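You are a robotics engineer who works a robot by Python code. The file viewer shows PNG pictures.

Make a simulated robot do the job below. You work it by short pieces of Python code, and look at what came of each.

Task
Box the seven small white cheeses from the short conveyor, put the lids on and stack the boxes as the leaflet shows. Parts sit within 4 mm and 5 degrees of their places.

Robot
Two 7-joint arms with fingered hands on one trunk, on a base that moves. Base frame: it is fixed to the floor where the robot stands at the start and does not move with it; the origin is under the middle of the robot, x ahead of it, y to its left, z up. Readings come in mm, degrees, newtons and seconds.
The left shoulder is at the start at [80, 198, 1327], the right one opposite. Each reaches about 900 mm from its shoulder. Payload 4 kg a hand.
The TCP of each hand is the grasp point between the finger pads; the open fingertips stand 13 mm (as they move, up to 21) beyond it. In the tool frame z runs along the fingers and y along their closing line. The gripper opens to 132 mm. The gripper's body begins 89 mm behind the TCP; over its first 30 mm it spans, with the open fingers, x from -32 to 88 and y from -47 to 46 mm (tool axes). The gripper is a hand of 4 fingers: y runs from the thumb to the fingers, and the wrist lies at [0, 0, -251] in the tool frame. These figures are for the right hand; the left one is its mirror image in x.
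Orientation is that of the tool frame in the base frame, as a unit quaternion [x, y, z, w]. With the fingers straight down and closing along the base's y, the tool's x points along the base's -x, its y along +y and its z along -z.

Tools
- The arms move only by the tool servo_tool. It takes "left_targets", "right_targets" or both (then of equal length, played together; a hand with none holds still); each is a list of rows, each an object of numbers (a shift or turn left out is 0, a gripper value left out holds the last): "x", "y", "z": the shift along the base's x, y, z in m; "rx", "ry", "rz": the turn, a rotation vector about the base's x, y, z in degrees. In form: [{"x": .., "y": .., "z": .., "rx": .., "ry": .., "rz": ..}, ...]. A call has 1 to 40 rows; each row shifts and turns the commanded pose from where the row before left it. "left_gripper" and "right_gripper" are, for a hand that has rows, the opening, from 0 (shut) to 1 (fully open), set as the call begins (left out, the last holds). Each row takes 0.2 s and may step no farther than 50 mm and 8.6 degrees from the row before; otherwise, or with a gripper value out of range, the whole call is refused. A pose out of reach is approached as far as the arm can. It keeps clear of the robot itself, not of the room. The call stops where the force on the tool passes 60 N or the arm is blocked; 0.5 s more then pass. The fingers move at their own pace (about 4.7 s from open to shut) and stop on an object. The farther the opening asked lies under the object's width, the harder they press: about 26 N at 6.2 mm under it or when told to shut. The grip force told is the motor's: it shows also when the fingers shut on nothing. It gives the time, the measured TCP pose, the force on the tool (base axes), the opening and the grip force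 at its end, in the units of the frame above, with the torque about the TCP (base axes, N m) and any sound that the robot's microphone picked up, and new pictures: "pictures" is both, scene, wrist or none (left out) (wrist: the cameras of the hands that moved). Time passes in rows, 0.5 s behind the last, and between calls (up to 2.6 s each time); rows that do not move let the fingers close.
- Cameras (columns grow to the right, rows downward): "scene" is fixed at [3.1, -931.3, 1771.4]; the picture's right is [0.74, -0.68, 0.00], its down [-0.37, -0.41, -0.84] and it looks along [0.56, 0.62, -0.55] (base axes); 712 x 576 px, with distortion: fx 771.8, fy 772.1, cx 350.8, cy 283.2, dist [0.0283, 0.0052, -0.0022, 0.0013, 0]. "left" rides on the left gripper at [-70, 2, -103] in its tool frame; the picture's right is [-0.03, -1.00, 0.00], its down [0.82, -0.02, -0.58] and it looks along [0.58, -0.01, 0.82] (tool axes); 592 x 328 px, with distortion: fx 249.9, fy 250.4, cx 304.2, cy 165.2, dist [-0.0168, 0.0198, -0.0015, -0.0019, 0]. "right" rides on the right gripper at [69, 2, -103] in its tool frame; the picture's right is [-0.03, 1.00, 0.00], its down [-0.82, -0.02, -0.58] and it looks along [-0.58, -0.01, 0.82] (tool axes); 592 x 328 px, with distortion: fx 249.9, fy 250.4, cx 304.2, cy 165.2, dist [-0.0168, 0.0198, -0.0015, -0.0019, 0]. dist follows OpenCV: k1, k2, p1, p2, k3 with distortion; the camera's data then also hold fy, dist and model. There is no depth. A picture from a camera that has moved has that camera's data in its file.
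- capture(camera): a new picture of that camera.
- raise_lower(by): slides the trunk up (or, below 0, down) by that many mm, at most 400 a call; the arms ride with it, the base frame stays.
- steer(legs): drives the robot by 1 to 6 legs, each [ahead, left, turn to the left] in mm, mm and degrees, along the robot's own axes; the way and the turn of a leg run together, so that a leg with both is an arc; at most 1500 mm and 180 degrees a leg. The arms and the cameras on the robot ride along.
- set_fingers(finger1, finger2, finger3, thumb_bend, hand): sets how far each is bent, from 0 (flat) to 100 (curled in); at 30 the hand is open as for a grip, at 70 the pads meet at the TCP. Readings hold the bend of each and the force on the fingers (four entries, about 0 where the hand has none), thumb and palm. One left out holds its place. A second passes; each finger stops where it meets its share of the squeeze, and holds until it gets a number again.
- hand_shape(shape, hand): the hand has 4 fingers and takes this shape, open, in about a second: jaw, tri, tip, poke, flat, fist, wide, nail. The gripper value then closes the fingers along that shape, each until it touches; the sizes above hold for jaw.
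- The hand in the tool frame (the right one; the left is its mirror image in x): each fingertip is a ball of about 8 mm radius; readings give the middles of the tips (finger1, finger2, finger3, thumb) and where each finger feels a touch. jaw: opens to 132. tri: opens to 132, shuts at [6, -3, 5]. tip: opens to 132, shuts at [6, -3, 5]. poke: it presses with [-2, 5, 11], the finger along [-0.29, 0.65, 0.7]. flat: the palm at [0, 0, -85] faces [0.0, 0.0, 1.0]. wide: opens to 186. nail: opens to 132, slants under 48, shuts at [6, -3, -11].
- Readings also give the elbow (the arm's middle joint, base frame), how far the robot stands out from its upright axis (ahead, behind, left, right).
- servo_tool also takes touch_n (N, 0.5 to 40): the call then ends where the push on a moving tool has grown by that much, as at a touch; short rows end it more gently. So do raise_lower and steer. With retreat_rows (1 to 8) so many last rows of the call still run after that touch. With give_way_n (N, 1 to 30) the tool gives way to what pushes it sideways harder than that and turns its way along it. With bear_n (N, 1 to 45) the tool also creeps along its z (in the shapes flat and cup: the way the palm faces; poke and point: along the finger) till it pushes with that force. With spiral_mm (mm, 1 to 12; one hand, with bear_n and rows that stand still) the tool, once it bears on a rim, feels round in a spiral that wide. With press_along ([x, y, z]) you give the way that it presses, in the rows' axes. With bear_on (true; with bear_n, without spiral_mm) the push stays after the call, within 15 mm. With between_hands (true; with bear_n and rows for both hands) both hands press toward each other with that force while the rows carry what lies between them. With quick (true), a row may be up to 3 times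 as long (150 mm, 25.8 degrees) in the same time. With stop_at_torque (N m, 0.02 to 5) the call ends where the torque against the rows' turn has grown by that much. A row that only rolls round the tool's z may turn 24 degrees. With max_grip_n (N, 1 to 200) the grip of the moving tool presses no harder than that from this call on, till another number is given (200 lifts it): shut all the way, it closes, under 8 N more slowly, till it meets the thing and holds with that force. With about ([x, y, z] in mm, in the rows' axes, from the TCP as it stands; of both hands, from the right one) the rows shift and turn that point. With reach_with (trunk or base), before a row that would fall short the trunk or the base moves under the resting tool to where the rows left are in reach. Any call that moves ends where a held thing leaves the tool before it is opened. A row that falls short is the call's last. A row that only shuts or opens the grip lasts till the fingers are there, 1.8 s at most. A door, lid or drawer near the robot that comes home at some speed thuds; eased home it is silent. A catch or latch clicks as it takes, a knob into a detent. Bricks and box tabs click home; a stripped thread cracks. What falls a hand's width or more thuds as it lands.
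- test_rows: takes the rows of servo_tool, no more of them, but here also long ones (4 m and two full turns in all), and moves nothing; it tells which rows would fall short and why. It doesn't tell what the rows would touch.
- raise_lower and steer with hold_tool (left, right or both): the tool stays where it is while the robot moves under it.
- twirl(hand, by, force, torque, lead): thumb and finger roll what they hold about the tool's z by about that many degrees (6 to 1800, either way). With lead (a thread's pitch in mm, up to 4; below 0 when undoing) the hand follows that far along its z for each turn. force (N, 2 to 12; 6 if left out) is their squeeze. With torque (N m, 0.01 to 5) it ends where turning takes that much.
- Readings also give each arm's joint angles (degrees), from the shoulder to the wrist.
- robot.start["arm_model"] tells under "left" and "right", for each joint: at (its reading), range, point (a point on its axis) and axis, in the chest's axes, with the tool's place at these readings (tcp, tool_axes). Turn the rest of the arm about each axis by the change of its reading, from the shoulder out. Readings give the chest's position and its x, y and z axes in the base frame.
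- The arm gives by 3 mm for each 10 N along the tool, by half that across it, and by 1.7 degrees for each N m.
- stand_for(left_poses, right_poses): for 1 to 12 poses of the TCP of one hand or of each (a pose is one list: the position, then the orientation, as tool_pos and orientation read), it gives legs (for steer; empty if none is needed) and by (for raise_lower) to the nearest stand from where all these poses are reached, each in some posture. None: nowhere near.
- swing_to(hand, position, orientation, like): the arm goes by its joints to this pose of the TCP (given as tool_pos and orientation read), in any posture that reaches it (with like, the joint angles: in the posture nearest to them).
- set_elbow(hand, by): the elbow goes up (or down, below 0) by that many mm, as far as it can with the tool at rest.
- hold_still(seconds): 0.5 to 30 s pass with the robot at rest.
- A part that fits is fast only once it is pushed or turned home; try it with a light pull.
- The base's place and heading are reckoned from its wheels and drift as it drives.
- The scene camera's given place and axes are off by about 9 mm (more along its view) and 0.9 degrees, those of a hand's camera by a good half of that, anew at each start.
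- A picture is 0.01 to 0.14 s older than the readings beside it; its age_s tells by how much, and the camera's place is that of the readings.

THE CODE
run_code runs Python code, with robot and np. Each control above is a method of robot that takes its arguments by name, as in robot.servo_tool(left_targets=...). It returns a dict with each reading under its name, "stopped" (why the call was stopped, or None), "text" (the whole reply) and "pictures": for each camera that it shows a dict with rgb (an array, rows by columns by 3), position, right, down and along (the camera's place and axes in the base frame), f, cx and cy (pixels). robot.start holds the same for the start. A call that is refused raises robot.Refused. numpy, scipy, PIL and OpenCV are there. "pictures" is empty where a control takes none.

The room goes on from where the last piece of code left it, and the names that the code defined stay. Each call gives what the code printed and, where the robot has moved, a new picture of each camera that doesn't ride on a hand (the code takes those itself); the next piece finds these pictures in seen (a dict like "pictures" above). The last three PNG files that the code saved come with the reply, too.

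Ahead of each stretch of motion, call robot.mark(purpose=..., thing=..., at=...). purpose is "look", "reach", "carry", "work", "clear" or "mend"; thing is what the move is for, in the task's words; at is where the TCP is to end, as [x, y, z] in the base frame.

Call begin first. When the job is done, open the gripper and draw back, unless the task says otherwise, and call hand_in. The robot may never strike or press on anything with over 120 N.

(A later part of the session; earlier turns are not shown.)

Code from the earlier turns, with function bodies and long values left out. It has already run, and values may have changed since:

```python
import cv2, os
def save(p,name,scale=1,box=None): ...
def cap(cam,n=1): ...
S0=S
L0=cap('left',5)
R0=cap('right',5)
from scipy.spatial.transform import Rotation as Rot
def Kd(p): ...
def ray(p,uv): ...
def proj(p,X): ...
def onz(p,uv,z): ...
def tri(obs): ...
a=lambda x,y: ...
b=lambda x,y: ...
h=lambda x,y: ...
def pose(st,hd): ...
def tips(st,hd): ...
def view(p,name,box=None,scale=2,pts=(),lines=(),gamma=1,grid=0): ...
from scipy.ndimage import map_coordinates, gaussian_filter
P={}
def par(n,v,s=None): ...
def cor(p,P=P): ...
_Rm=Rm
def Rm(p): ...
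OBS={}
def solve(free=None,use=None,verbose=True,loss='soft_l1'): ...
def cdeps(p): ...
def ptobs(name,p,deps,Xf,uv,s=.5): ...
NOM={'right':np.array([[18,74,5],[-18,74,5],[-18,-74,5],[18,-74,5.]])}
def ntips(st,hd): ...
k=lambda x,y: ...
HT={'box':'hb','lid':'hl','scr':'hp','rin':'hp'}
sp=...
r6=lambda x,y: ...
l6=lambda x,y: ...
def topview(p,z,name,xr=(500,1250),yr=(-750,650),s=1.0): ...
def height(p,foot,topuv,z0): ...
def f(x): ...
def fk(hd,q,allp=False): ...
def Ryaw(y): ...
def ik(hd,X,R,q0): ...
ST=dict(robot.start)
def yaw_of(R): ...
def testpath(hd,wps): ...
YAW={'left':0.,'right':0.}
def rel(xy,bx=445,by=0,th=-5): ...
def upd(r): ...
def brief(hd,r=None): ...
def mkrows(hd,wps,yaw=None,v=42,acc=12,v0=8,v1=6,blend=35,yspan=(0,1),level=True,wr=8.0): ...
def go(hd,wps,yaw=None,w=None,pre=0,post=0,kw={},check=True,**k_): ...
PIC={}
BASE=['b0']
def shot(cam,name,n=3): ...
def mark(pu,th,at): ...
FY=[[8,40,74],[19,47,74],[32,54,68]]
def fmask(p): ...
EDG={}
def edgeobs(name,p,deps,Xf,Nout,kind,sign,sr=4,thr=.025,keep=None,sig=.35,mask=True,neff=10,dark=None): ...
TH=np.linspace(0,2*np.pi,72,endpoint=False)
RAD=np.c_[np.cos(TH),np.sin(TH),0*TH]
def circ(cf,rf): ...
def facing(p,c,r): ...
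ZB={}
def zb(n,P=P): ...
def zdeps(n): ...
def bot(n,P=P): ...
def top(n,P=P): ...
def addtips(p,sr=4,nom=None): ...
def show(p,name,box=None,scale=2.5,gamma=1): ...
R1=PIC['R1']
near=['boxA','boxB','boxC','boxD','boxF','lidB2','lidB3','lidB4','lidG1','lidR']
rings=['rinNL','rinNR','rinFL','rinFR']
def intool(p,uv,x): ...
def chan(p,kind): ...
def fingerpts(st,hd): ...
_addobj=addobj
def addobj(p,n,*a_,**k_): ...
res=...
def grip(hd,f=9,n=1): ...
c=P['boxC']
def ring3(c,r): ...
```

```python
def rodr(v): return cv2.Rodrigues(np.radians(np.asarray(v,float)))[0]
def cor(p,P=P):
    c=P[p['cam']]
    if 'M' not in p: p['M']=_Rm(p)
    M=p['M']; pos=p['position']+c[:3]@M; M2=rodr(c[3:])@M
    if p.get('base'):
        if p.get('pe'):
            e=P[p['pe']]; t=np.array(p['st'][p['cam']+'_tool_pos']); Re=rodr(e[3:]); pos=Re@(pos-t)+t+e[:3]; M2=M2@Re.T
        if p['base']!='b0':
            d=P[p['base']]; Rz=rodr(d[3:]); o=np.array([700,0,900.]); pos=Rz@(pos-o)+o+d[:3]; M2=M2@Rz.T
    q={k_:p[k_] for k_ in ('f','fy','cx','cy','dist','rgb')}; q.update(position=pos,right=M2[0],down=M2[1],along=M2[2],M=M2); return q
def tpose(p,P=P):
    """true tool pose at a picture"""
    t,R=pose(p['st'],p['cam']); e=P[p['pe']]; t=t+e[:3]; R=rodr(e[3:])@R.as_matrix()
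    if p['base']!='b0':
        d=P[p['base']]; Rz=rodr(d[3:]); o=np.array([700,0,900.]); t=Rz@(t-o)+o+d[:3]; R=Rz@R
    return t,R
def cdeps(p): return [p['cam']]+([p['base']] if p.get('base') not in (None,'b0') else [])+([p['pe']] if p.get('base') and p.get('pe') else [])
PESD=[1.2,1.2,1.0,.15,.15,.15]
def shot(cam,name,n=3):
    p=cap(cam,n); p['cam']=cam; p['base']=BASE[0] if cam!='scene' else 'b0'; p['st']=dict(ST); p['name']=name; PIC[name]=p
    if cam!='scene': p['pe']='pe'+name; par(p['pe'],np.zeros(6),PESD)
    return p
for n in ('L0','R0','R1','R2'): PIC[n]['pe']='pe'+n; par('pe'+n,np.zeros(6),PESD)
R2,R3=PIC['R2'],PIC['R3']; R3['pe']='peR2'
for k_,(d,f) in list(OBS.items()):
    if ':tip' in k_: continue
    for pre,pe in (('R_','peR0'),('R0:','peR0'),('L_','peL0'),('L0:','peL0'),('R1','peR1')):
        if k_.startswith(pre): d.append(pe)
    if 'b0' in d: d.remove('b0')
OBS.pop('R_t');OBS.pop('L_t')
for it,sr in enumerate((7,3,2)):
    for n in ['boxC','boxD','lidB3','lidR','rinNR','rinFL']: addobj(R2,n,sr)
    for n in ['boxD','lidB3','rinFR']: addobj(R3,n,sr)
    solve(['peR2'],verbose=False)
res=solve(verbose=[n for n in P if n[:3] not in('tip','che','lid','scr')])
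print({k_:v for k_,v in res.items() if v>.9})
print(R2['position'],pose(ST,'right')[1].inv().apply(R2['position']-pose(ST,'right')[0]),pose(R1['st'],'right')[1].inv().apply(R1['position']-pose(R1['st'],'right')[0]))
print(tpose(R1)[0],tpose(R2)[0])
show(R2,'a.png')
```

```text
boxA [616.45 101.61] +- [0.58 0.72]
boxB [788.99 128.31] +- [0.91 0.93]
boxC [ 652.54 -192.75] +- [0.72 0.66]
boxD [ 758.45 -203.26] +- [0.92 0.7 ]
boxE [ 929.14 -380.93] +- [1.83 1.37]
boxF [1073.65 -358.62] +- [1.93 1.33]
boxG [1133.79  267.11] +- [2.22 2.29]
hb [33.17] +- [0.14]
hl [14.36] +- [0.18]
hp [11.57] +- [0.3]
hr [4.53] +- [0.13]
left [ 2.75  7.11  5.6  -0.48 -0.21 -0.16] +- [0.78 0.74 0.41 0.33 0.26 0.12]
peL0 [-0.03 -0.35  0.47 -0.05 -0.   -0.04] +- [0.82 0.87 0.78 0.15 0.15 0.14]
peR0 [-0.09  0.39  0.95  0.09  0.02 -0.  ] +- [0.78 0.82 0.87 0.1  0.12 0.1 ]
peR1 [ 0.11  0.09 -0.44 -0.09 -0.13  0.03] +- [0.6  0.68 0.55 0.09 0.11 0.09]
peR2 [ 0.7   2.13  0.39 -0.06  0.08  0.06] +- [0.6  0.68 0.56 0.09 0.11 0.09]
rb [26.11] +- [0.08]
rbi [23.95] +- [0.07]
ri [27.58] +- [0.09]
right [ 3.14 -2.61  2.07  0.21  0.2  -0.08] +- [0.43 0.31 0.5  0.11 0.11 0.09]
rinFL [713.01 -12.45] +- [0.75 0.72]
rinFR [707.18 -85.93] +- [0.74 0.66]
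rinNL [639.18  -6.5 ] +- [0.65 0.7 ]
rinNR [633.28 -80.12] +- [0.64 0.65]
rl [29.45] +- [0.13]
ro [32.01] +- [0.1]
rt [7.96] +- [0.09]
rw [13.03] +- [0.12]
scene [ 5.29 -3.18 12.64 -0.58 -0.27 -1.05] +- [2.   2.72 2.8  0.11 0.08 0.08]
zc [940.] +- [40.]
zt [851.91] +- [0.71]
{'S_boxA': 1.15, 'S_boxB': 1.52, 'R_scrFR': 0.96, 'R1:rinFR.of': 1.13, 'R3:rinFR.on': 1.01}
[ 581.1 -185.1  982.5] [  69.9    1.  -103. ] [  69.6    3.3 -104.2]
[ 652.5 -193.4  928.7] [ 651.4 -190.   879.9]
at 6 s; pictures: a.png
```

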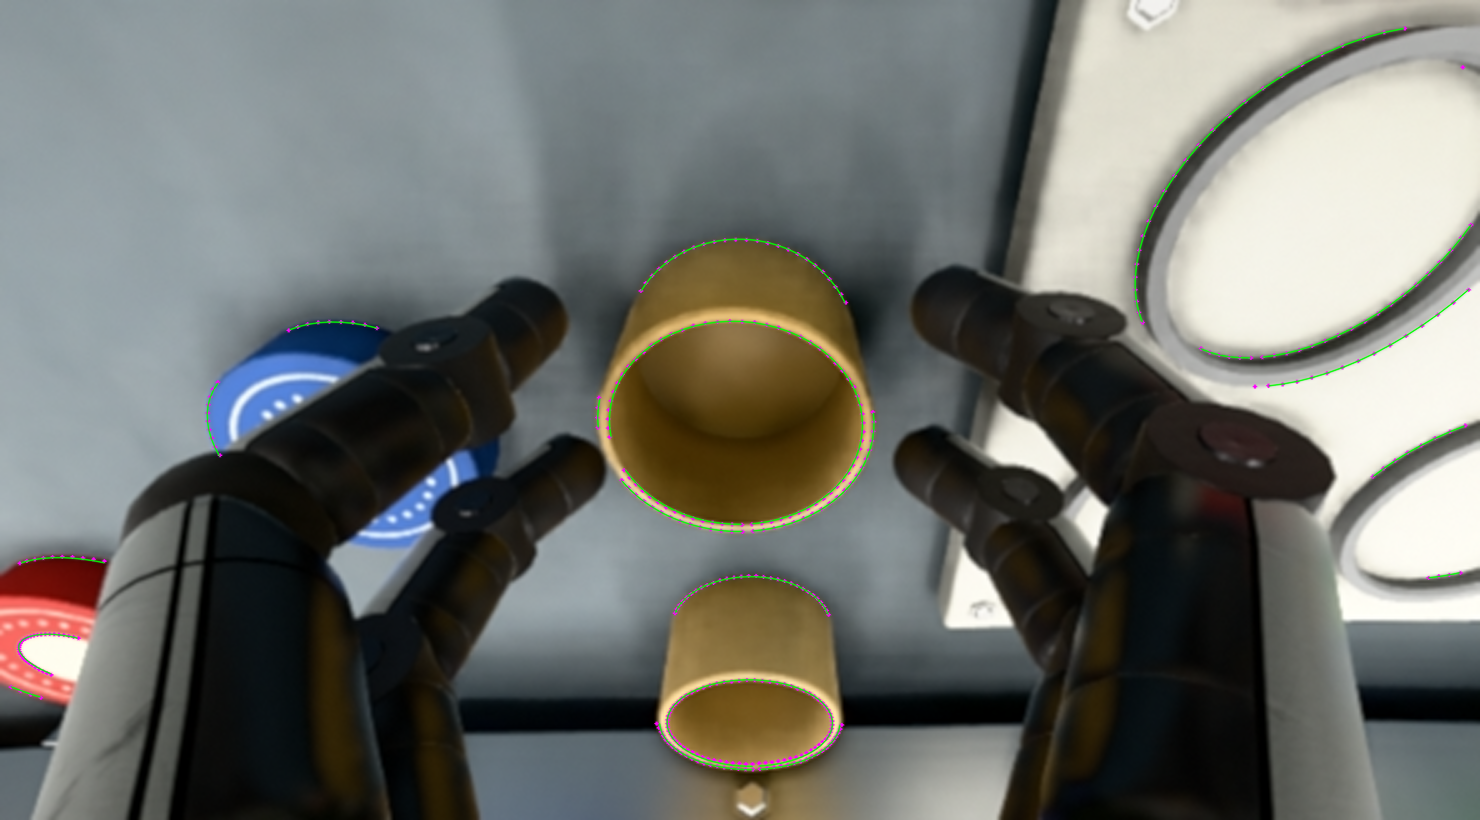

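```python
for n in ('L0','R0','R1','R2'):
    p=PIC[n]; t,R=pose(p['st'],p['cam'])
    with np.printoptions(precision=4): print(n,R.inv().apply(p['position']-t),(_Rm(p)@R.as_matrix())[[0,2]].ravel())
MNT={}
for hd,ns in (('left',['L0']),('right',['R0','R1','R2'])):
    M=np.mean([_Rm(PIC[n])@pose(PIC[n]['st'],hd)[1].as_matrix() for n in ns],0); u,_,v=np.linalg.svd(M)
    MNT[hd]=(np.array([69.5 if hd=='right' else -69.6,2,-103.]),u@v)
def rigid(p):
    hd=p['cam']; t,R=pose(p['st'],hd); m,M=MNT[hd]
    R=Rot.concatenate([R,Rot.from_matrix(_Rm(p).T@M)]).mean(); t=(t+p['position']-R.apply(m))/2
    p['st']=dict(p['st']); p['st'][hd+'_tool_pos']=list(t); p['st'][hd+'_orientation']=list(R.as_quat())
    p['position']=t+R.apply(m); p['M']=M@R.as_matrix().T; p.pop('_fm',None)
PESD=[.7,.7,.7,.1,.1,.1]
for n in ('L0','R0','R1','R2','R3'): rigid(PIC[n]); par(PIC[n]['pe'],np.zeros(6),PESD)
_shot=shot
def shot(cam,name,n=3):
    p=_shot(cam,name,n)
    if cam!='scene': rigid(p)
    return p
addtips(R1,3);addtips(R0,3,NOM['right']);addtips(L0,3,NOM['left']);OBS.pop('R1:tip3',None)
solve(verbose=False)
addtips(R2,2);addtips(R0,2,NOM['right']);addtips(L0,2,NOM['left'])
for i in range(4): OBS.pop(f'R1:tip{i}',None)
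res=solve(verbose=[n for n in P if n[:3] not in('tip','che','lid','scr','box')])
print({k_:v for k_,v in res.items() if v>.9})
print(tpose(R1)[0],tpose(R2)[0])
def fkw(st,hd):
    x,T=fk(hd,st[hd+'_joint angles']); return np.array(st['chest position'])+x@np.array(st['chest axes'])
print([fkw(PIC[n]['st'],'right')-tpose(PIC[n])[0] for n in ('R0','R1','R2')])
# held part, in the tool frame: x,y,z of top centre, tilt
HELD={}
def held(p,kind,z0,srs=(6,3,2),zsd=1.0,tsd=2.,init=None):
    hd=p['cam']; nm='held'+p['name']; par(nm,[0,0,z0,0,0],[2,2,zsd,tsd,tsd]); p2=dict(p,base=None); t,R=pose(p['st'],hd); R=R.as_matrix()
    if init is not None: P[nm]=np.array(init,float)
    def C(r,dz):
        def X(P,dt):
            v=P[nm]; Q=np.c_[P[r][0]*np.cos(TH+dt),P[r][0]*np.sin(TH+dt),0*TH+dz]
            return (Q@rodr([v[3],v[4],0]).T+v[:3])@R.T+t
        return X
    N=RAD@R.T; hh=P[HT[kind]][0]
    for sr in srs:
        d=cor(p2)['position']-C({'box':'rb','lid':'rl','che':'rc'}[kind],0)(P,0); d[:,2]=0; f=(d*N).sum(1)/np.linalg.norm(d,axis=1)
        if kind=='box':
            edgeobs('h.i',p2,[nm],C('rbi',0),N,'red',1,sr,mask=False); edgeobs('h.o',p2,[nm],C('rb',0),N,'yel',-1,sr,keep=f<-.1,mask=False); edgeobs('h.b',p2,[nm],C('rb',hh),N,'yel',-1,sr,keep=f>.3)
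        if kind=='lid':
            edgeobs('h.w',p2,[nm],C('rw',0),N,'min',-1,sr,mask=False,thr=.08); edgeobs('h.o',p2,[nm],C('rl',0),N,'sat',-1,sr,keep=f<-.1,thr=.05); edgeobs('h.b',p2,[nm],C('rl',hh),N,'sat',-1,sr,keep=f>.3,thr=.04,sig=.5)
        if kind=='che': cheese_edges(p2,'h',[nm],lambda P:(R@P[nm][:3]+t,R@rodr([P[nm][3],P[nm][4],0])@np.diag([1,-1,-1.])),sr)
        res=solve([nm],verbose=False)
    HELD[hd]=(kind,P[nm].copy())
    with np.printoptions(precision=2): print('held',P[nm],res)
    return P[nm]
held(R3,'box',tpose(R2)[0][2]-top('boxC')[2])
show(R3,'a.png',(180,60,420,260),5)
```

```text
L0 [ -69.4       2.404  -101.9954] [-0.0262 -0.9997 -0.001   0.5768 -0.0159  0.8167]
R0 [  69.7041    1.6    -101.9608] [-0.0254  0.9997  0.0002 -0.5781 -0.0149  0.8158]
R1 [  69.6346    3.3198 -104.2391] [-0.0249  0.9997 -0.0011 -0.576  -0.0135  0.8173]
R2 [  69.9441    0.9936 -103.    ] [-0.0246  0.9997 -0.002  -0.5778 -0.0126  0.8161]
hb [33.17] +- [0.14]
hl [14.37] +- [0.18]
hp [11.52] +- [0.29]
hr [4.53] +- [0.13]
left [ 2.08  6.67  6.46 -0.48 -0.31 -0.2 ] +- [0.71 0.69 0.38 0.3  0.23 0.12]
peL0 [-0.06 -0.35  0.48 -0.04 -0.   -0.03] +- [0.58 0.61 0.63 0.1  0.1  0.1 ]
peR0 [-0.19 -0.08  0.44  0.07  0.01 -0.02] +- [0.56 0.55 0.6  0.08 0.08 0.08]
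peR1 [ 0.02  0.24 -0.22 -0.05 -0.08  0.01] +- [0.43 0.46 0.39 0.07 0.08 0.07]
peR2 [ 0.54  1.21  0.08 -0.01  0.04  0.06] +- [0.43 0.47 0.4  0.06 0.07 0.07]
rb [26.12] +- [0.07]
rbi [23.96] +- [0.06]
ri [27.59] +- [0.09]
right [ 3.52 -2.68  1.82  0.2   0.25 -0.1 ] +- [0.28 0.24 0.34 0.08 0.08 0.07]
rinFL [713.11 -12.67] +- [0.58 0.56]
rinFR [707.18 -86.19] +- [0.55 0.49]
rinNL [639.25  -6.62] +- [0.49 0.54]
rinNR [633.27 -80.29] +- [0.47 0.47]
rl [29.46] +- [0.12]
ro [32.03] +- [0.09]
rt [7.97] +- [0.08]
rw [13.05] +- [0.12]
scene [ 5.9  -3.76 12.11 -0.54 -0.26 -1.11] +- [1.86 2.37 2.26 0.1  0.08 0.07]
zc [940.] +- [40.]
zt [851.67] +- [0.54]
{'S_boxA': 1.2, 'S_boxB': 1.52, 'R_scrFR': 0.96, 'R1:rinFR.of': 1.12, 'R3:rinFR.on': 1.01}
[ 652.4 -192.6  929.5] [ 651.  -191.3  879.6]
[array([-1.9, -1.2, -0.1]), array([-2.4, -1.5,  0.1]), array([-1.7, -1.6,  1. ])]
held [-0.76  0.24 -6.12  0.04 -0.11] {'R3:h.i': 0.22, 'R3:h.o': 0.29, 'R3:h.b': 0.17}
at 6 s; pictures: a.png
```

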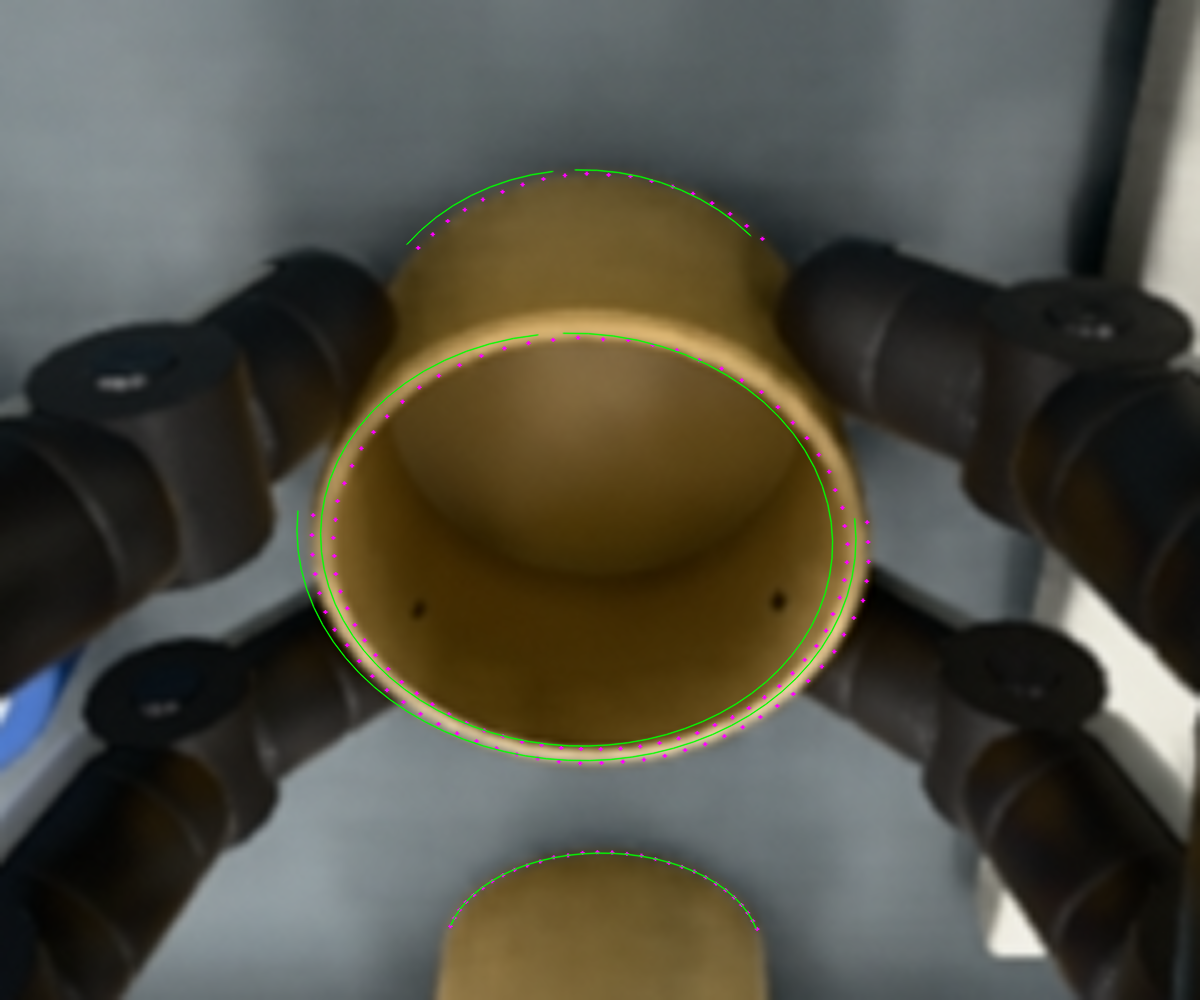

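```python
def show(p,name,box=None,scale=2.5,gamma=1,extra=()):
    pts=[];ls=[proj(cor(p),e) for e in extra]
    for k_,(E,Xf,ok) in EDG.items():
        if k_.startswith(p['name']+':') and k_ in OBS:
            pts+=list(E); uv=proj(cor(dict(p,base=None) if (':tip' in k_ or ':h.' in k_) else p),Xf(P,0))
            ls+=[uv[i:i+2] for i in range(len(ok)-1) if ok[i] and ok[i+1]]
    return view(p,name,box,scale,pts,ls,gamma)
def settrue(p): ST[p['cam']+'_tool_pos']=list(tpose(p)[0])
def heldmask(p):
    kind,v=HELD[p['cam']]; t,R=pose(p['st'],p['cam']); r=P[{'box':'rb','lid':'rl','che':'rc'}[kind]][0]+.5
    Q=np.vstack([r*RAD,r*RAD+[0,0,P[HT[kind]][0]]])@rodr([v[3],v[4],0]).T+v[:3]
    uv=proj(cor(dict(p,base=None)),t+R.apply(Q)); m=fmask(p); cv2.fillConvexPoly(m,cv2.convexHull(np.round(uv).astype(np.int32)),1)
def tcp_for(hd,B,yaw=None):
    """TCP position that puts the held part's bottom centre at B"""
    kind,v=HELD[hd]; o=rodr([v[3],v[4],0])@np.array([0,0,P[HT[kind]][0]])+v[:3]
    return np.array(B)-Ryaw(YAW[hd] if yaw is None else yaw).apply(o)
zp=lambda P=P:P['zt'][0]+P['hp'][0]
settrue(R3); t0=np.array(ST['right_tool_pos']); T=tcp_for('right',[*P['rinNR'],zp()],-5); print(T)
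mark('carry','box',T)
go('right',[t0+[0,0,42],T+[0,0,32],T+[0,0,14]],yaw=-5,v=30)
p=shot('right','R4'); held(p,'box',-6.1); heldmask(p)
for sr in (5,3,2):
    for n in rings: addobj(p,n,sr)
    res=solve([p['pe']],verbose=sr==2)
print(res,tpose(p)[0],tcp_for('right',[*P['rinNR'],zp()],-5))
show(p,'a.png')
```

```text
[632.4 -80.4 890.2]
7 rows t=8.2 right pos [632.4, -79.3, 903.4] yaw -4.9 tilt -0.00 -0.11 F [0.2, -0.7, -0.1] T [-0.04, -0.04, -0.04] w 34.8 gf 9.1 ff [8.1, 8.3, 8.1, 0.0, 7.9, 0.1] stop None {'right_touch': [[15.7, 20.8, 4.2], [-14.8, 22.1, 5.3], [-16.4, -20.7, 4.2], [16.5, -20.0, 4.7]], "right joints allow a turn about the tool's z of": [110.0, -240.0]}
    q [-12.1, 31.4, 32.2, 36.4, 136.6, 124.1, 63.7] chest [4.8, -0.4, 1325.0] tips [[18.0, 24.4, 5.1], [-18.1, 25.7, 5.0], [-17.3, -24.9, 4.9], [18.6, -23.6, 5.4]]
held [-0.8   0.43 -6.15  0.13  0.2 ] {'R4:h.i': 0.28, 'R4:h.o': 0.4, 'R4:h.b': 0.3}
peR4 [ 0.6   0.57  0.38 -0.02 -0.19  0.14] +- [0.08 0.11 0.17 0.08 0.1  0.06]
{'R4:rinNL.of': 0.38, 'R4:rinNL.on': 0.27, 'R4:rinNL.if': 0.24, 'R4:rinNR.on': 0.17, 'R4:rinFR.of': 0.4, 'R4:rinFR.if': 0.18} [632.7 -78.8 904.1] [632.6 -80.6 890.2]
at 8 s; pictures: scene, a.png
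```

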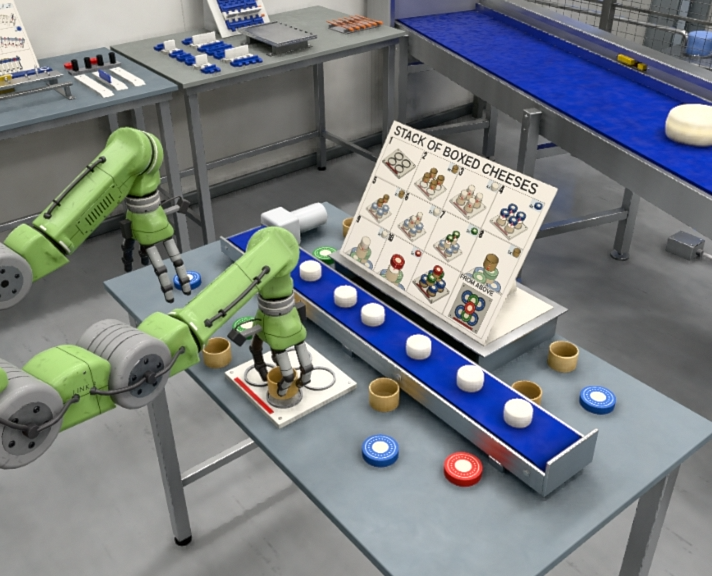

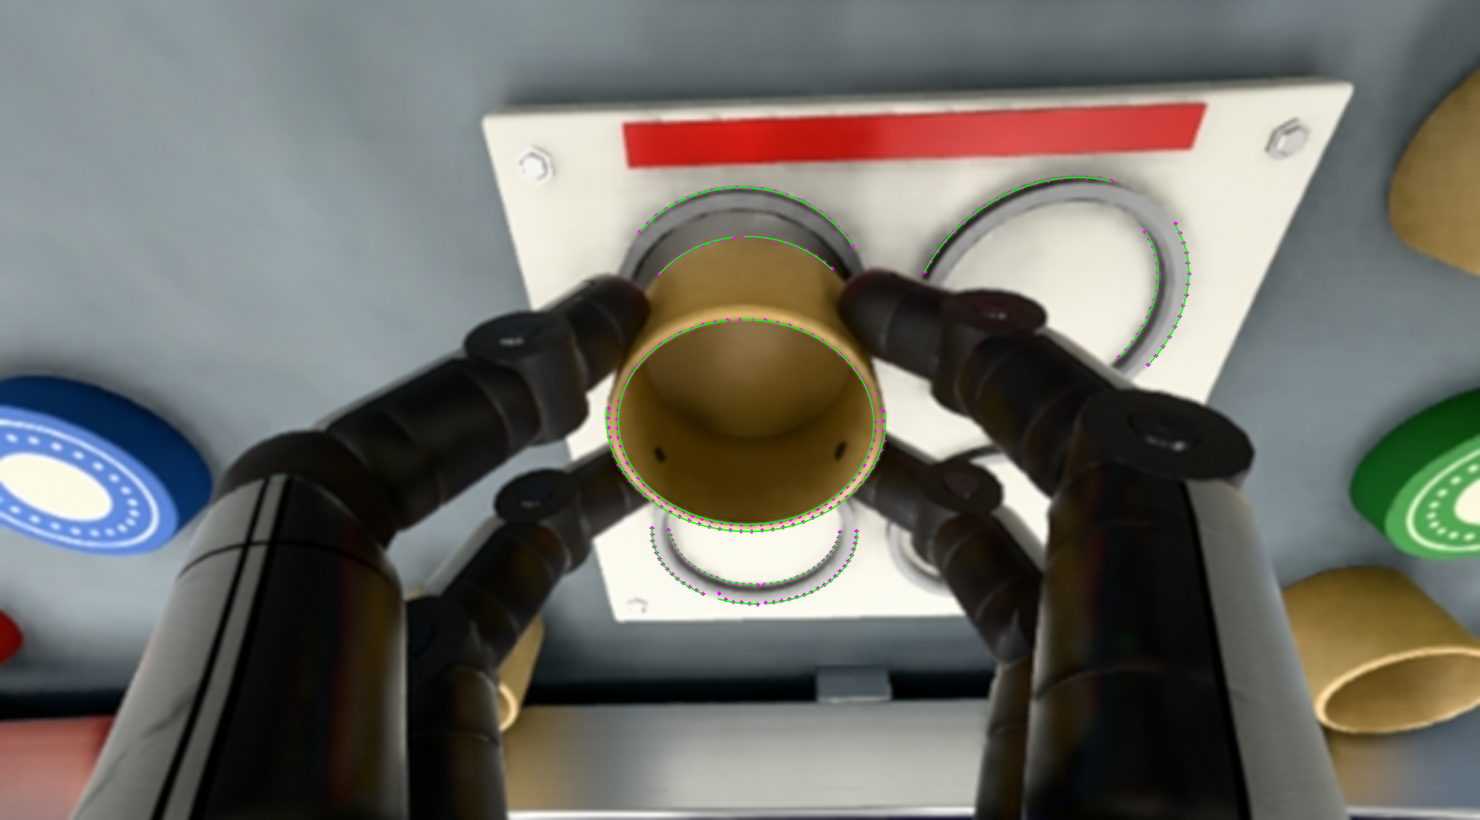

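```python
def setdown(hd,T,over=2.5,touch=3,v=4.5,lat=.4,yaw=None):
    t0=np.array(ST[hd+'_tool_pos']); mid=np.r_[T[:2],t0[2]+(T[2]-t0[2])*lat]
    return go(hd,[mid,T-[0,0,over]],yaw=yaw,v=v,v0=v,v1=1.5,acc=1.2,blend=2,kw=dict(touch_n=touch),level=False)
settrue(p); T=tcp_for('right',[*P['rinNR'],zp()])
setdown('right',T)
p=shot('right','R5'); held(p,'box',-6.1); heldmask(p)
for sr in (5,3,2):
    for n in rings: addobj(p,n,sr)
    res=solve([p['pe']],verbose=sr==2)
print(res,tpose(p)[0],tcp_for('right',[*P['rinNR'],zp()],-5))
show(p,'a.png')
```

```text
5 rows t=10.0 right pos [634.6, -82.4, 890.7] yaw -4.9 tilt 0.11 -0.00 F [0.3, -0.8, 2.0] T [0.03, 0.01, -0.01] w 34.8 gf 9.2 ff [8.2, 8.7, 8.4, 0.0, 8.0, 0.1] stop stopped in row 5 (right hand): the force on the tool changed by as much as was asked; the commanded pose now lies on the row's line, as far along as the tool got {'right_touch': [[15.5, 20.8, 5.1], [-14.3, 21.8, 4.8], [-16.7, -21.1, 4.9], [15.7, -20.7, 5.5]], "right joints allow a turn about the tool's z of": [110.0, -240.0], 'stopped in row 5 (right hand)': "the force on the tool changed by as much as was asked; the commanded pose now lies on the row's line, as far along as the tool got"}
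    q [-11.8, 32.0, 29.9, 36.5, 138.4, 121.3, 65.0] chest [4.7, -0.2, 1325.0] tips [[18.0, 24.4, 5.1], [-18.1, 25.7, 5.0], [-17.3, -24.9, 4.9], [18.6, -23.6, 5.4]]
held [-0.98  0.38 -5.95  0.21 -0.34] {'R5:h.i': 0.3, 'R5:h.o': 0.41, 'R5:h.b': 0.42}
peR5 [-0.21  0.62 -0.35 -0.03 -0.14  0.06] +- [0.06 0.09 0.15 0.08 0.09 0.05]
{'R5:rinNL.of': 0.45, 'R5:rinNL.on': 0.31, 'R5:rinNL.if': 0.25, 'R5:rinNR.on': 0.19, 'R5:rinFR.of': 0.31, 'R5:rinFR.if': 0.17} [633.9 -81.6 890.3] [632.1 -80.4 890.4]
at 10 s; pictures: scene, a.png
```

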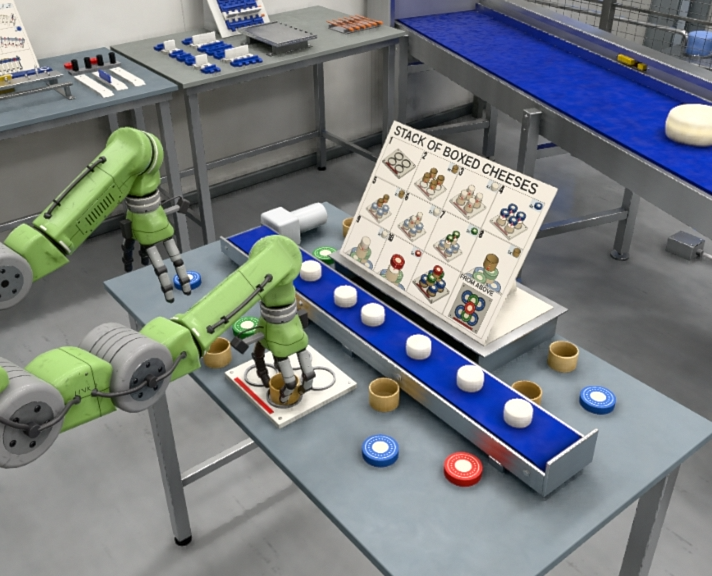

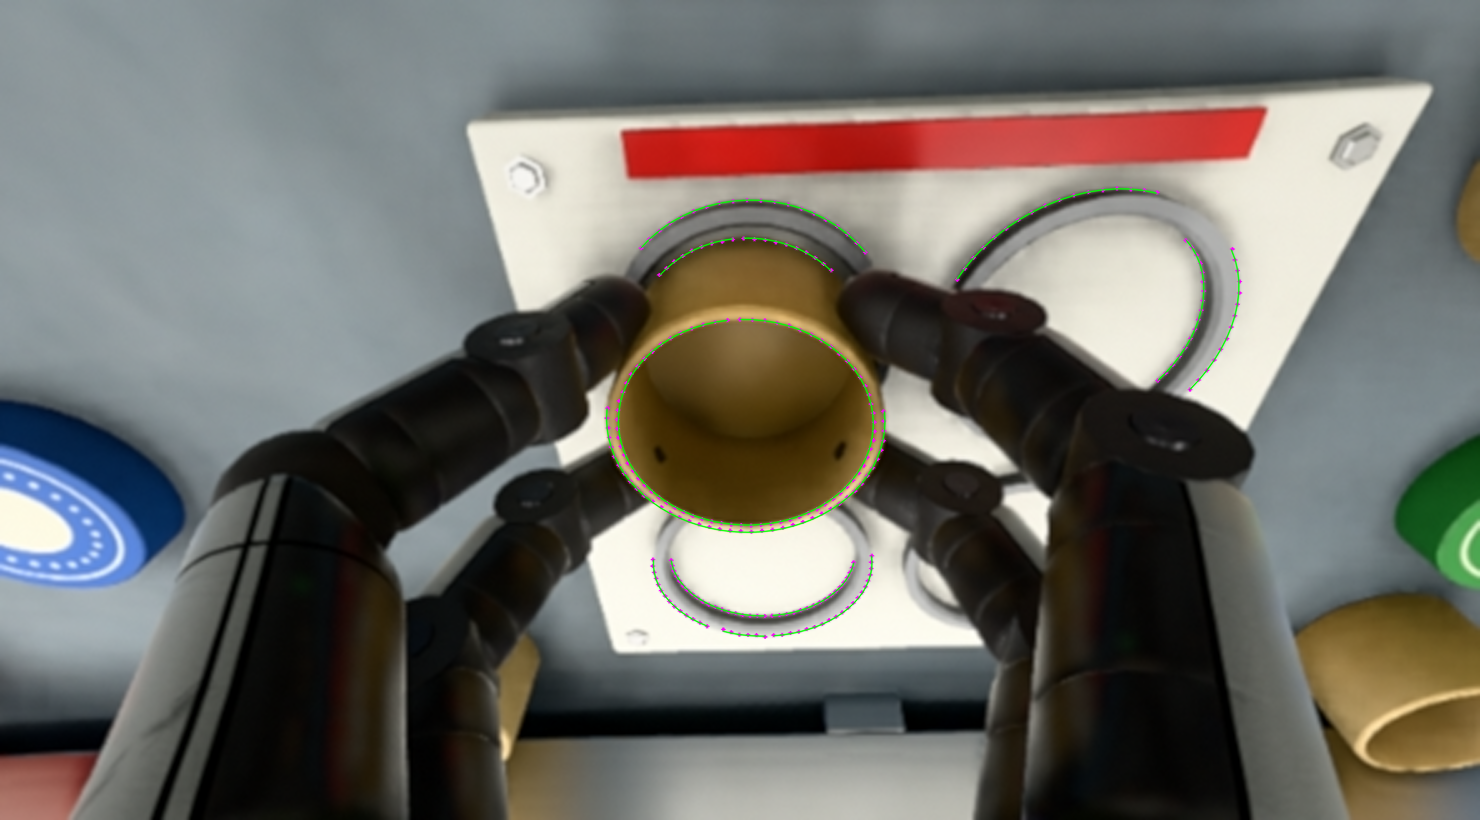

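```python
s2=shot('scene','S2')
def armpts(st,hd):
    X,T,pts,axs=fk(hd,st[hd+'_joint angles'],True); A=np.array(st['chest axes']); return np.array(st['chest position'])+pts@A,axs@A
def ball(q,C,r):
    v=C-q['position']; v/=np.linalg.norm(v); e=np.cross(v,[0,0,1]); e/=np.linalg.norm(e); f=np.cross(v,e); t=np.linspace(0,2*np.pi,60)
    return proj(q,C+r*(np.outer(np.cos(t),e)+np.outer(np.sin(t),f)))
ims=[]
for s,hd in ((S0,'right'),(S0,'left'),(PIC['S1'],'right'),(s2,'right')):
    q=cor(s); pts,axs=armpts(s['st'],hd); W=pts[5]; u=proj(q,W); print(hd,W,axs[5].round(2)*100)
    ims.append(view(s,None,(u[0]-90,u[1]-50,u[0]+60,u[1]+100),5,lines=[ball(q,W,50),proj(q,[W-axs[5]*60,W+axs[5]*60]),proj(q,pts[3:7])])[:745,:745])
save(np.vstack([np.hstack(ims[:2]),np.hstack(ims[2:])]),'a.png')
view(S0,'b.png',(460,250,600,400),9,grid=10)
```

```text
right [ 332.7 -198.  1239.1] [ 83.  24. -50.]
left [ 587.   237.9 1239.7] [-80. -34.  50.]
right [ 649.4 -194.4 1181. ] [ 60.  63. -50.]
right [ 631.3  -83.2 1143.4] [ 43.  75. -50.]
at 10 s; pictures: a.png, b.png
```

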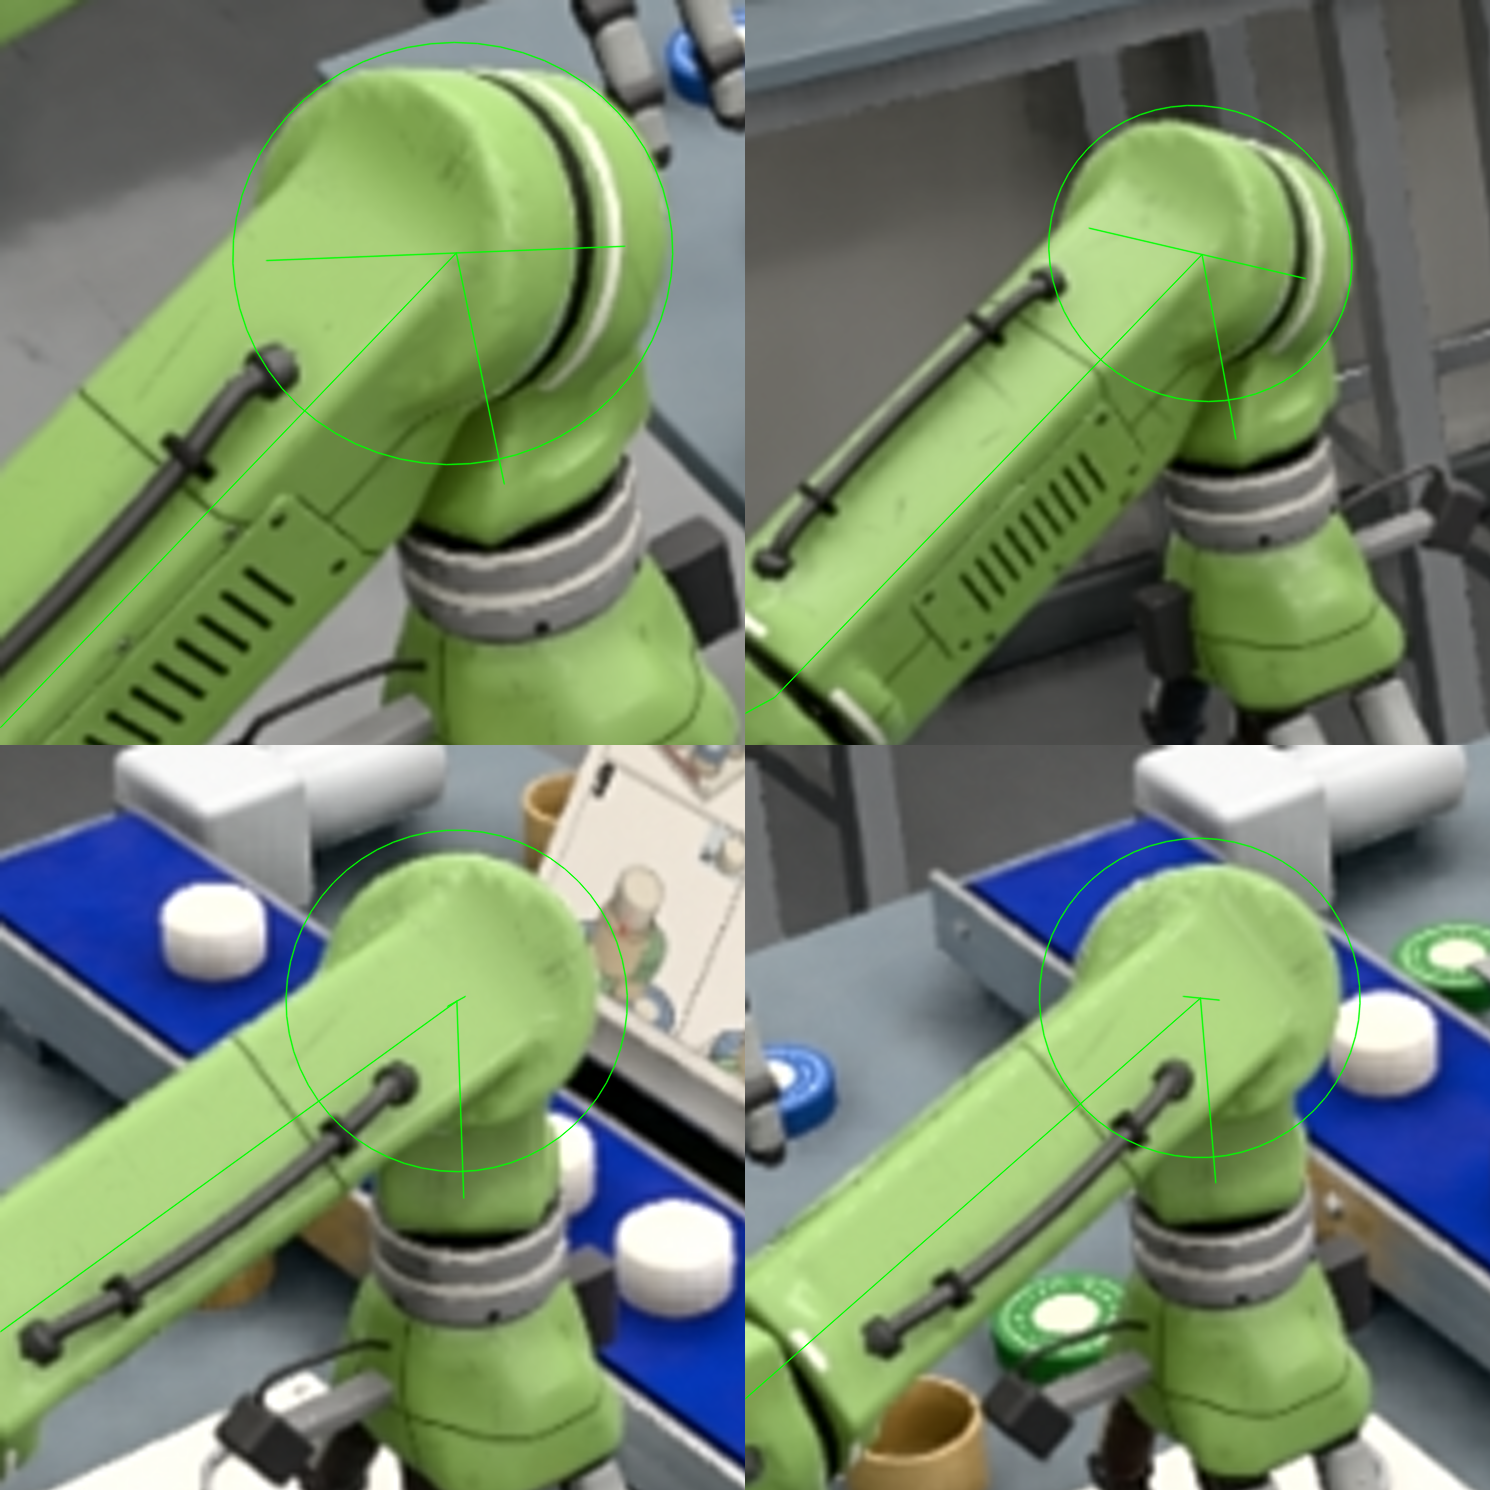

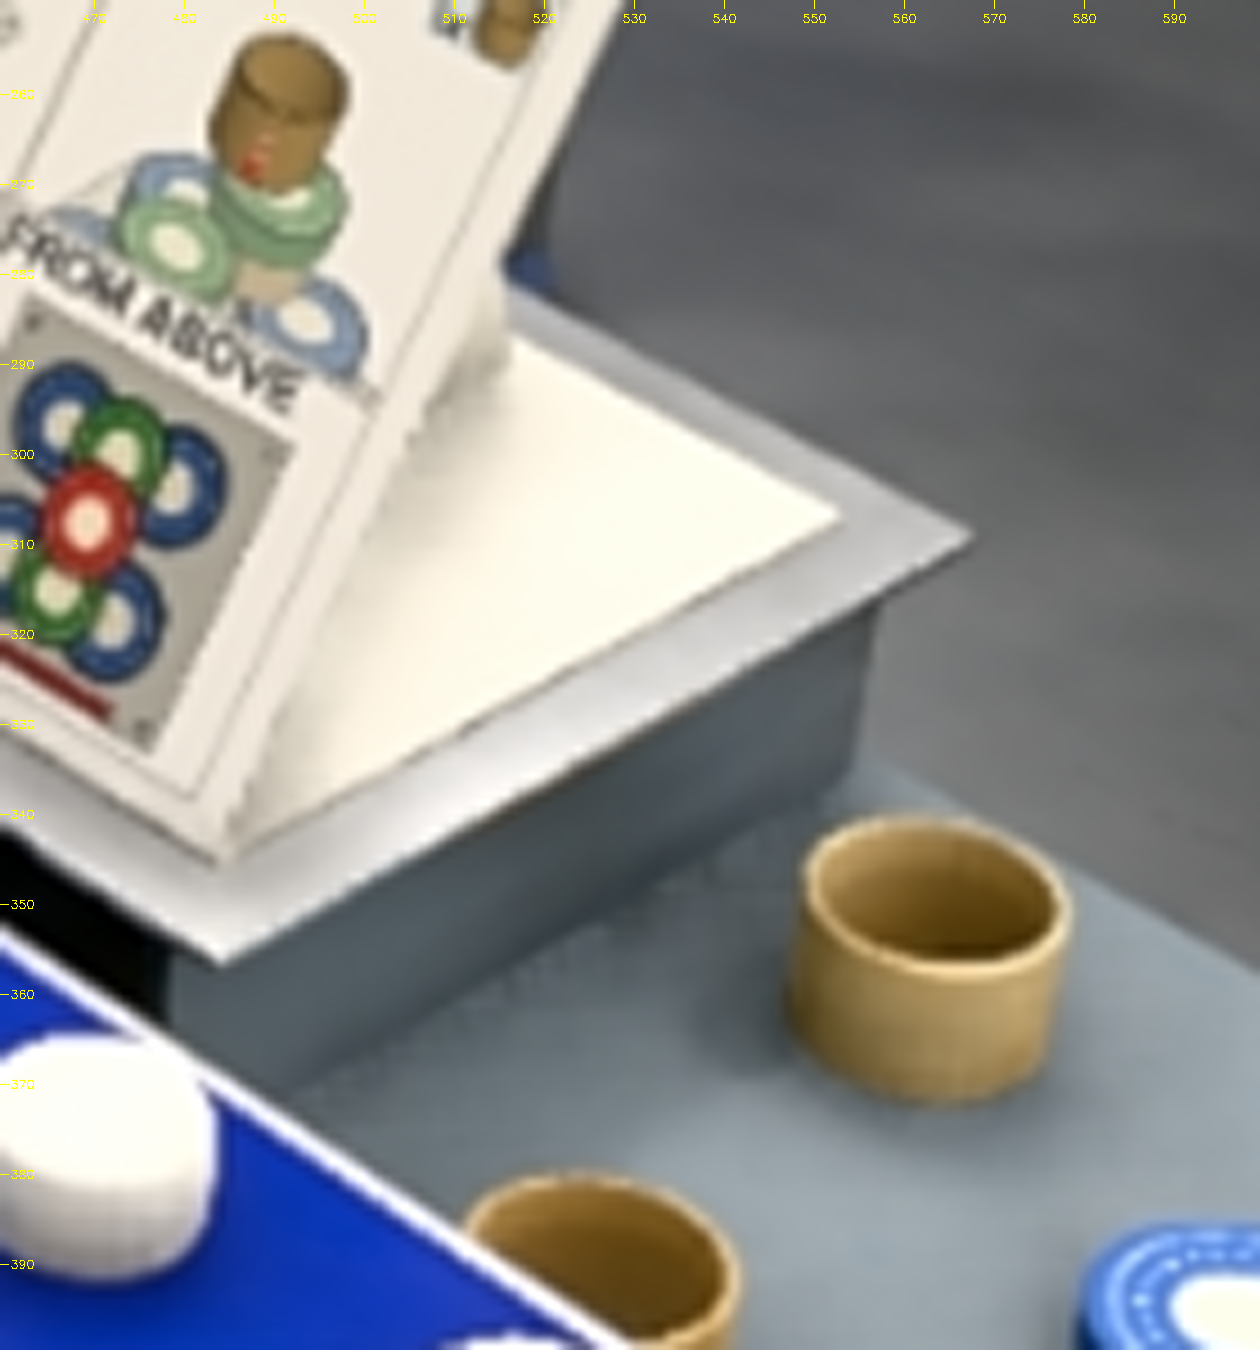

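```python
CUM={'left':np.zeros(3),'right':np.zeros(3)}; DEVLOG=[]
_go=go
def go(hd,wps,*a_,**k_):
    d=np.array(wps[-1],float)-np.array(ST[hd+'_tool_pos']); r=_go(hd,wps,*a_,**k_); CUM[hd]=CUM[hd]+d; return r
def locate(p,objs,srs=(5,3,2),free=(),**k_):
    for sr in srs:
        for n in objs:
            if isinstance(n,tuple): addobj(p,n[0],sr,**n[1])
            else: addobj(p,n,sr,**k_)
        use=None if not free else None
        res=solve([p['pe'],*free],verbose=sr==srs[-1])
    print({k2:v for k2,v in res.items() if k2.startswith(p['name']+':')})
    t=tpose(p)[0]; DEVLOG.append((p['name'],t-CUM[p['cam']])); print('true tcp',t,'dev',DEVLOG[-1][1])
DEVLOG.append(('R5',tpose(p)[0]))
settrue(p); t0=np.array(ST['right_tool_pos'])
go('right',[t0+[-1.3,.9,-.3]],level=False)
p=shot('right','R6'); held(p,'box',-6.1); heldmask(p); locate(p,rings)
def heldtop(p):
    t,R=tpose(p); return t+R@HELD[p['cam']][1][:3]
print(heldtop(p),P['rinNR'],DEVLOG)
par('boxNR',heldtop(p)[:2],1.0); ZB['boxNR']=(['zt','hp'],zp)
t0=np.array(ST['right_tool_pos']); E=np.array([632,-326,980.])
mark('clear','box',E)
go('right',[t0+[0,0,62],E],yaw=85,w=58,pre=3,yspan=(.12,1),blend=30)
```

```text
1 rows t=10.4 right pos [631.7, -80.5, 889.9] yaw -4.9 tilt 0.11 -0.00 F [0.0, -0.3, 0.9] T [0.02, -0.03, 0.01] w 34.8 gf 8.4 ff [8.3, 8.6, 8.4, 0.0, 8.1, 0.0] stop None {'right_touch': [[15.8, 21.1, 4.9], [-15.0, 21.5, 5.2], [-16.0, -21.3, 4.7], [16.1, -20.2, 5.2]], "right joints allow a turn about the tool's z of": [110.0, -240.0]}
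    q [-11.9, 31.7, 30.1, 36.7, 138.3, 121.5, 65.0] chest [4.6, -0.3, 1325.0] tips [[18.0, 24.4, 5.1], [-18.1, 25.7, 5.0], [-17.3, -24.9, 4.9], [18.6, -23.6, 5.4]]
held [-0.91  0.37 -6.02 -0.01 -0.17] {'R6:h.i': 0.3, 'R6:h.o': 0.39, 'R6:h.b': 0.7}
peR6 [ 0.62 -0.06 -0.2  -0.01 -0.15  0.09] +- [0.06 0.1  0.15 0.08 0.09 0.05]
{'R6:rinNL.of': 0.5, 'R6:rinNL.on': 0.3, 'R6:rinNL.if': 0.19, 'R6:rinNR.on': 0.27, 'R6:rinFR.of': 0.28, 'R6:rinFR.if': 0.21}
true tcp [632.7 -80.5 890.4] dev [634.  -81.4 890.7]
[633.6 -80.2 896.4] [633.3 -80.3] [('R5', array([633.9, -81.6, 890.3])), ('R6', array([634. , -81.4, 890.7]))]
18 rows t=15.9 right pos [631.3, -327.9, 981.5] yaw 84.9 tilt 0.07 -0.25 F [1.1, 0.6, 0.2] T [0.01, -0.02, -0.02] w 57.0 gf 0.0 ff [0.0, 0.0, 0.0, 0.1, 0.0, 0.0] stop None {"right joints allow a turn about the tool's z of": [250.0, -120.0]}
    q [13.2, 31.0, 55.6, 15.4, 134.7, 127.0, -53.2] chest [4.9, 0.0, 1325.1] tips [[17.8, 36.8, 5.5], [-17.9, 36.9, 5.0], [-18.3, -37.3, 5.4], [17.5, -37.0, 4.6]]
at 16 s; pictures: scene
```

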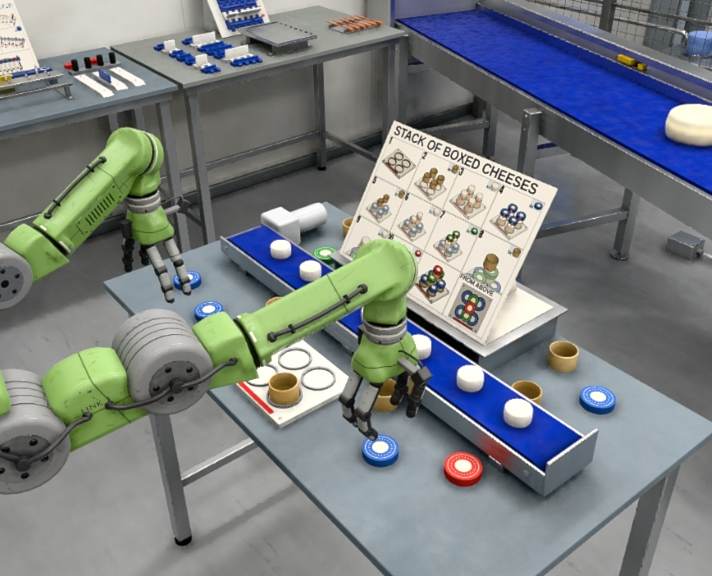

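```python
p=shot('right','R7'); 
c=P['boxA']
mark('reach','box',[*c,879])
go('left',[[c[0]-5,c[1]+25,950],[*c,922]],yaw=-95,w=60)
pl=shot('left','L1')
def outl(names):
    o=[]
    for n in names:
        r={'box':26,'lid':29.5,'che':22,'rin':32}[n[:3]]; o.append(ring3(top(n),r))
    return o
def overlay(p,names,scale=2.2):
    q=cor(p); return view(p,None,None,scale,lines=[proj(q,e) for e in outl(names) if ((e-q['position'])@q['along']/np.linalg.norm(e-q['position'],axis=1)).min()>.5])
alln=[n for n in sp if n[:3]!='scr' and n!='boxC']+['boxNR']
save(np.vstack([overlay(p,alln),overlay(pl,alln)]),'a.png')
```

```text
13 rows t=19.7 left pos [615.9, 101.3, 922.0] yaw -95.2 tilt -0.49 0.02 F [-0.5, 0.3, 0.4] T [0.01, 0.0, 0.01] w 59.5 gf 0.0 ff [0.0, 0.0, 0.0, 0.0, 0.1, 0.0] stop None {"left joints allow a turn about the tool's z of": [230.0, -120.0]}
    q [-10.1, 30.6, 22.3, 55.6, 53.7, -139.6, 58.7] chest [5.3, -0.6, 1329.1] tips [[-18.5, 36.7, 5.1], [17.8, 36.8, 5.0], [18.0, -38.3, 5.0], [-17.9, -38.2, 5.0]]
at 20 s; pictures: scene, a.png
```

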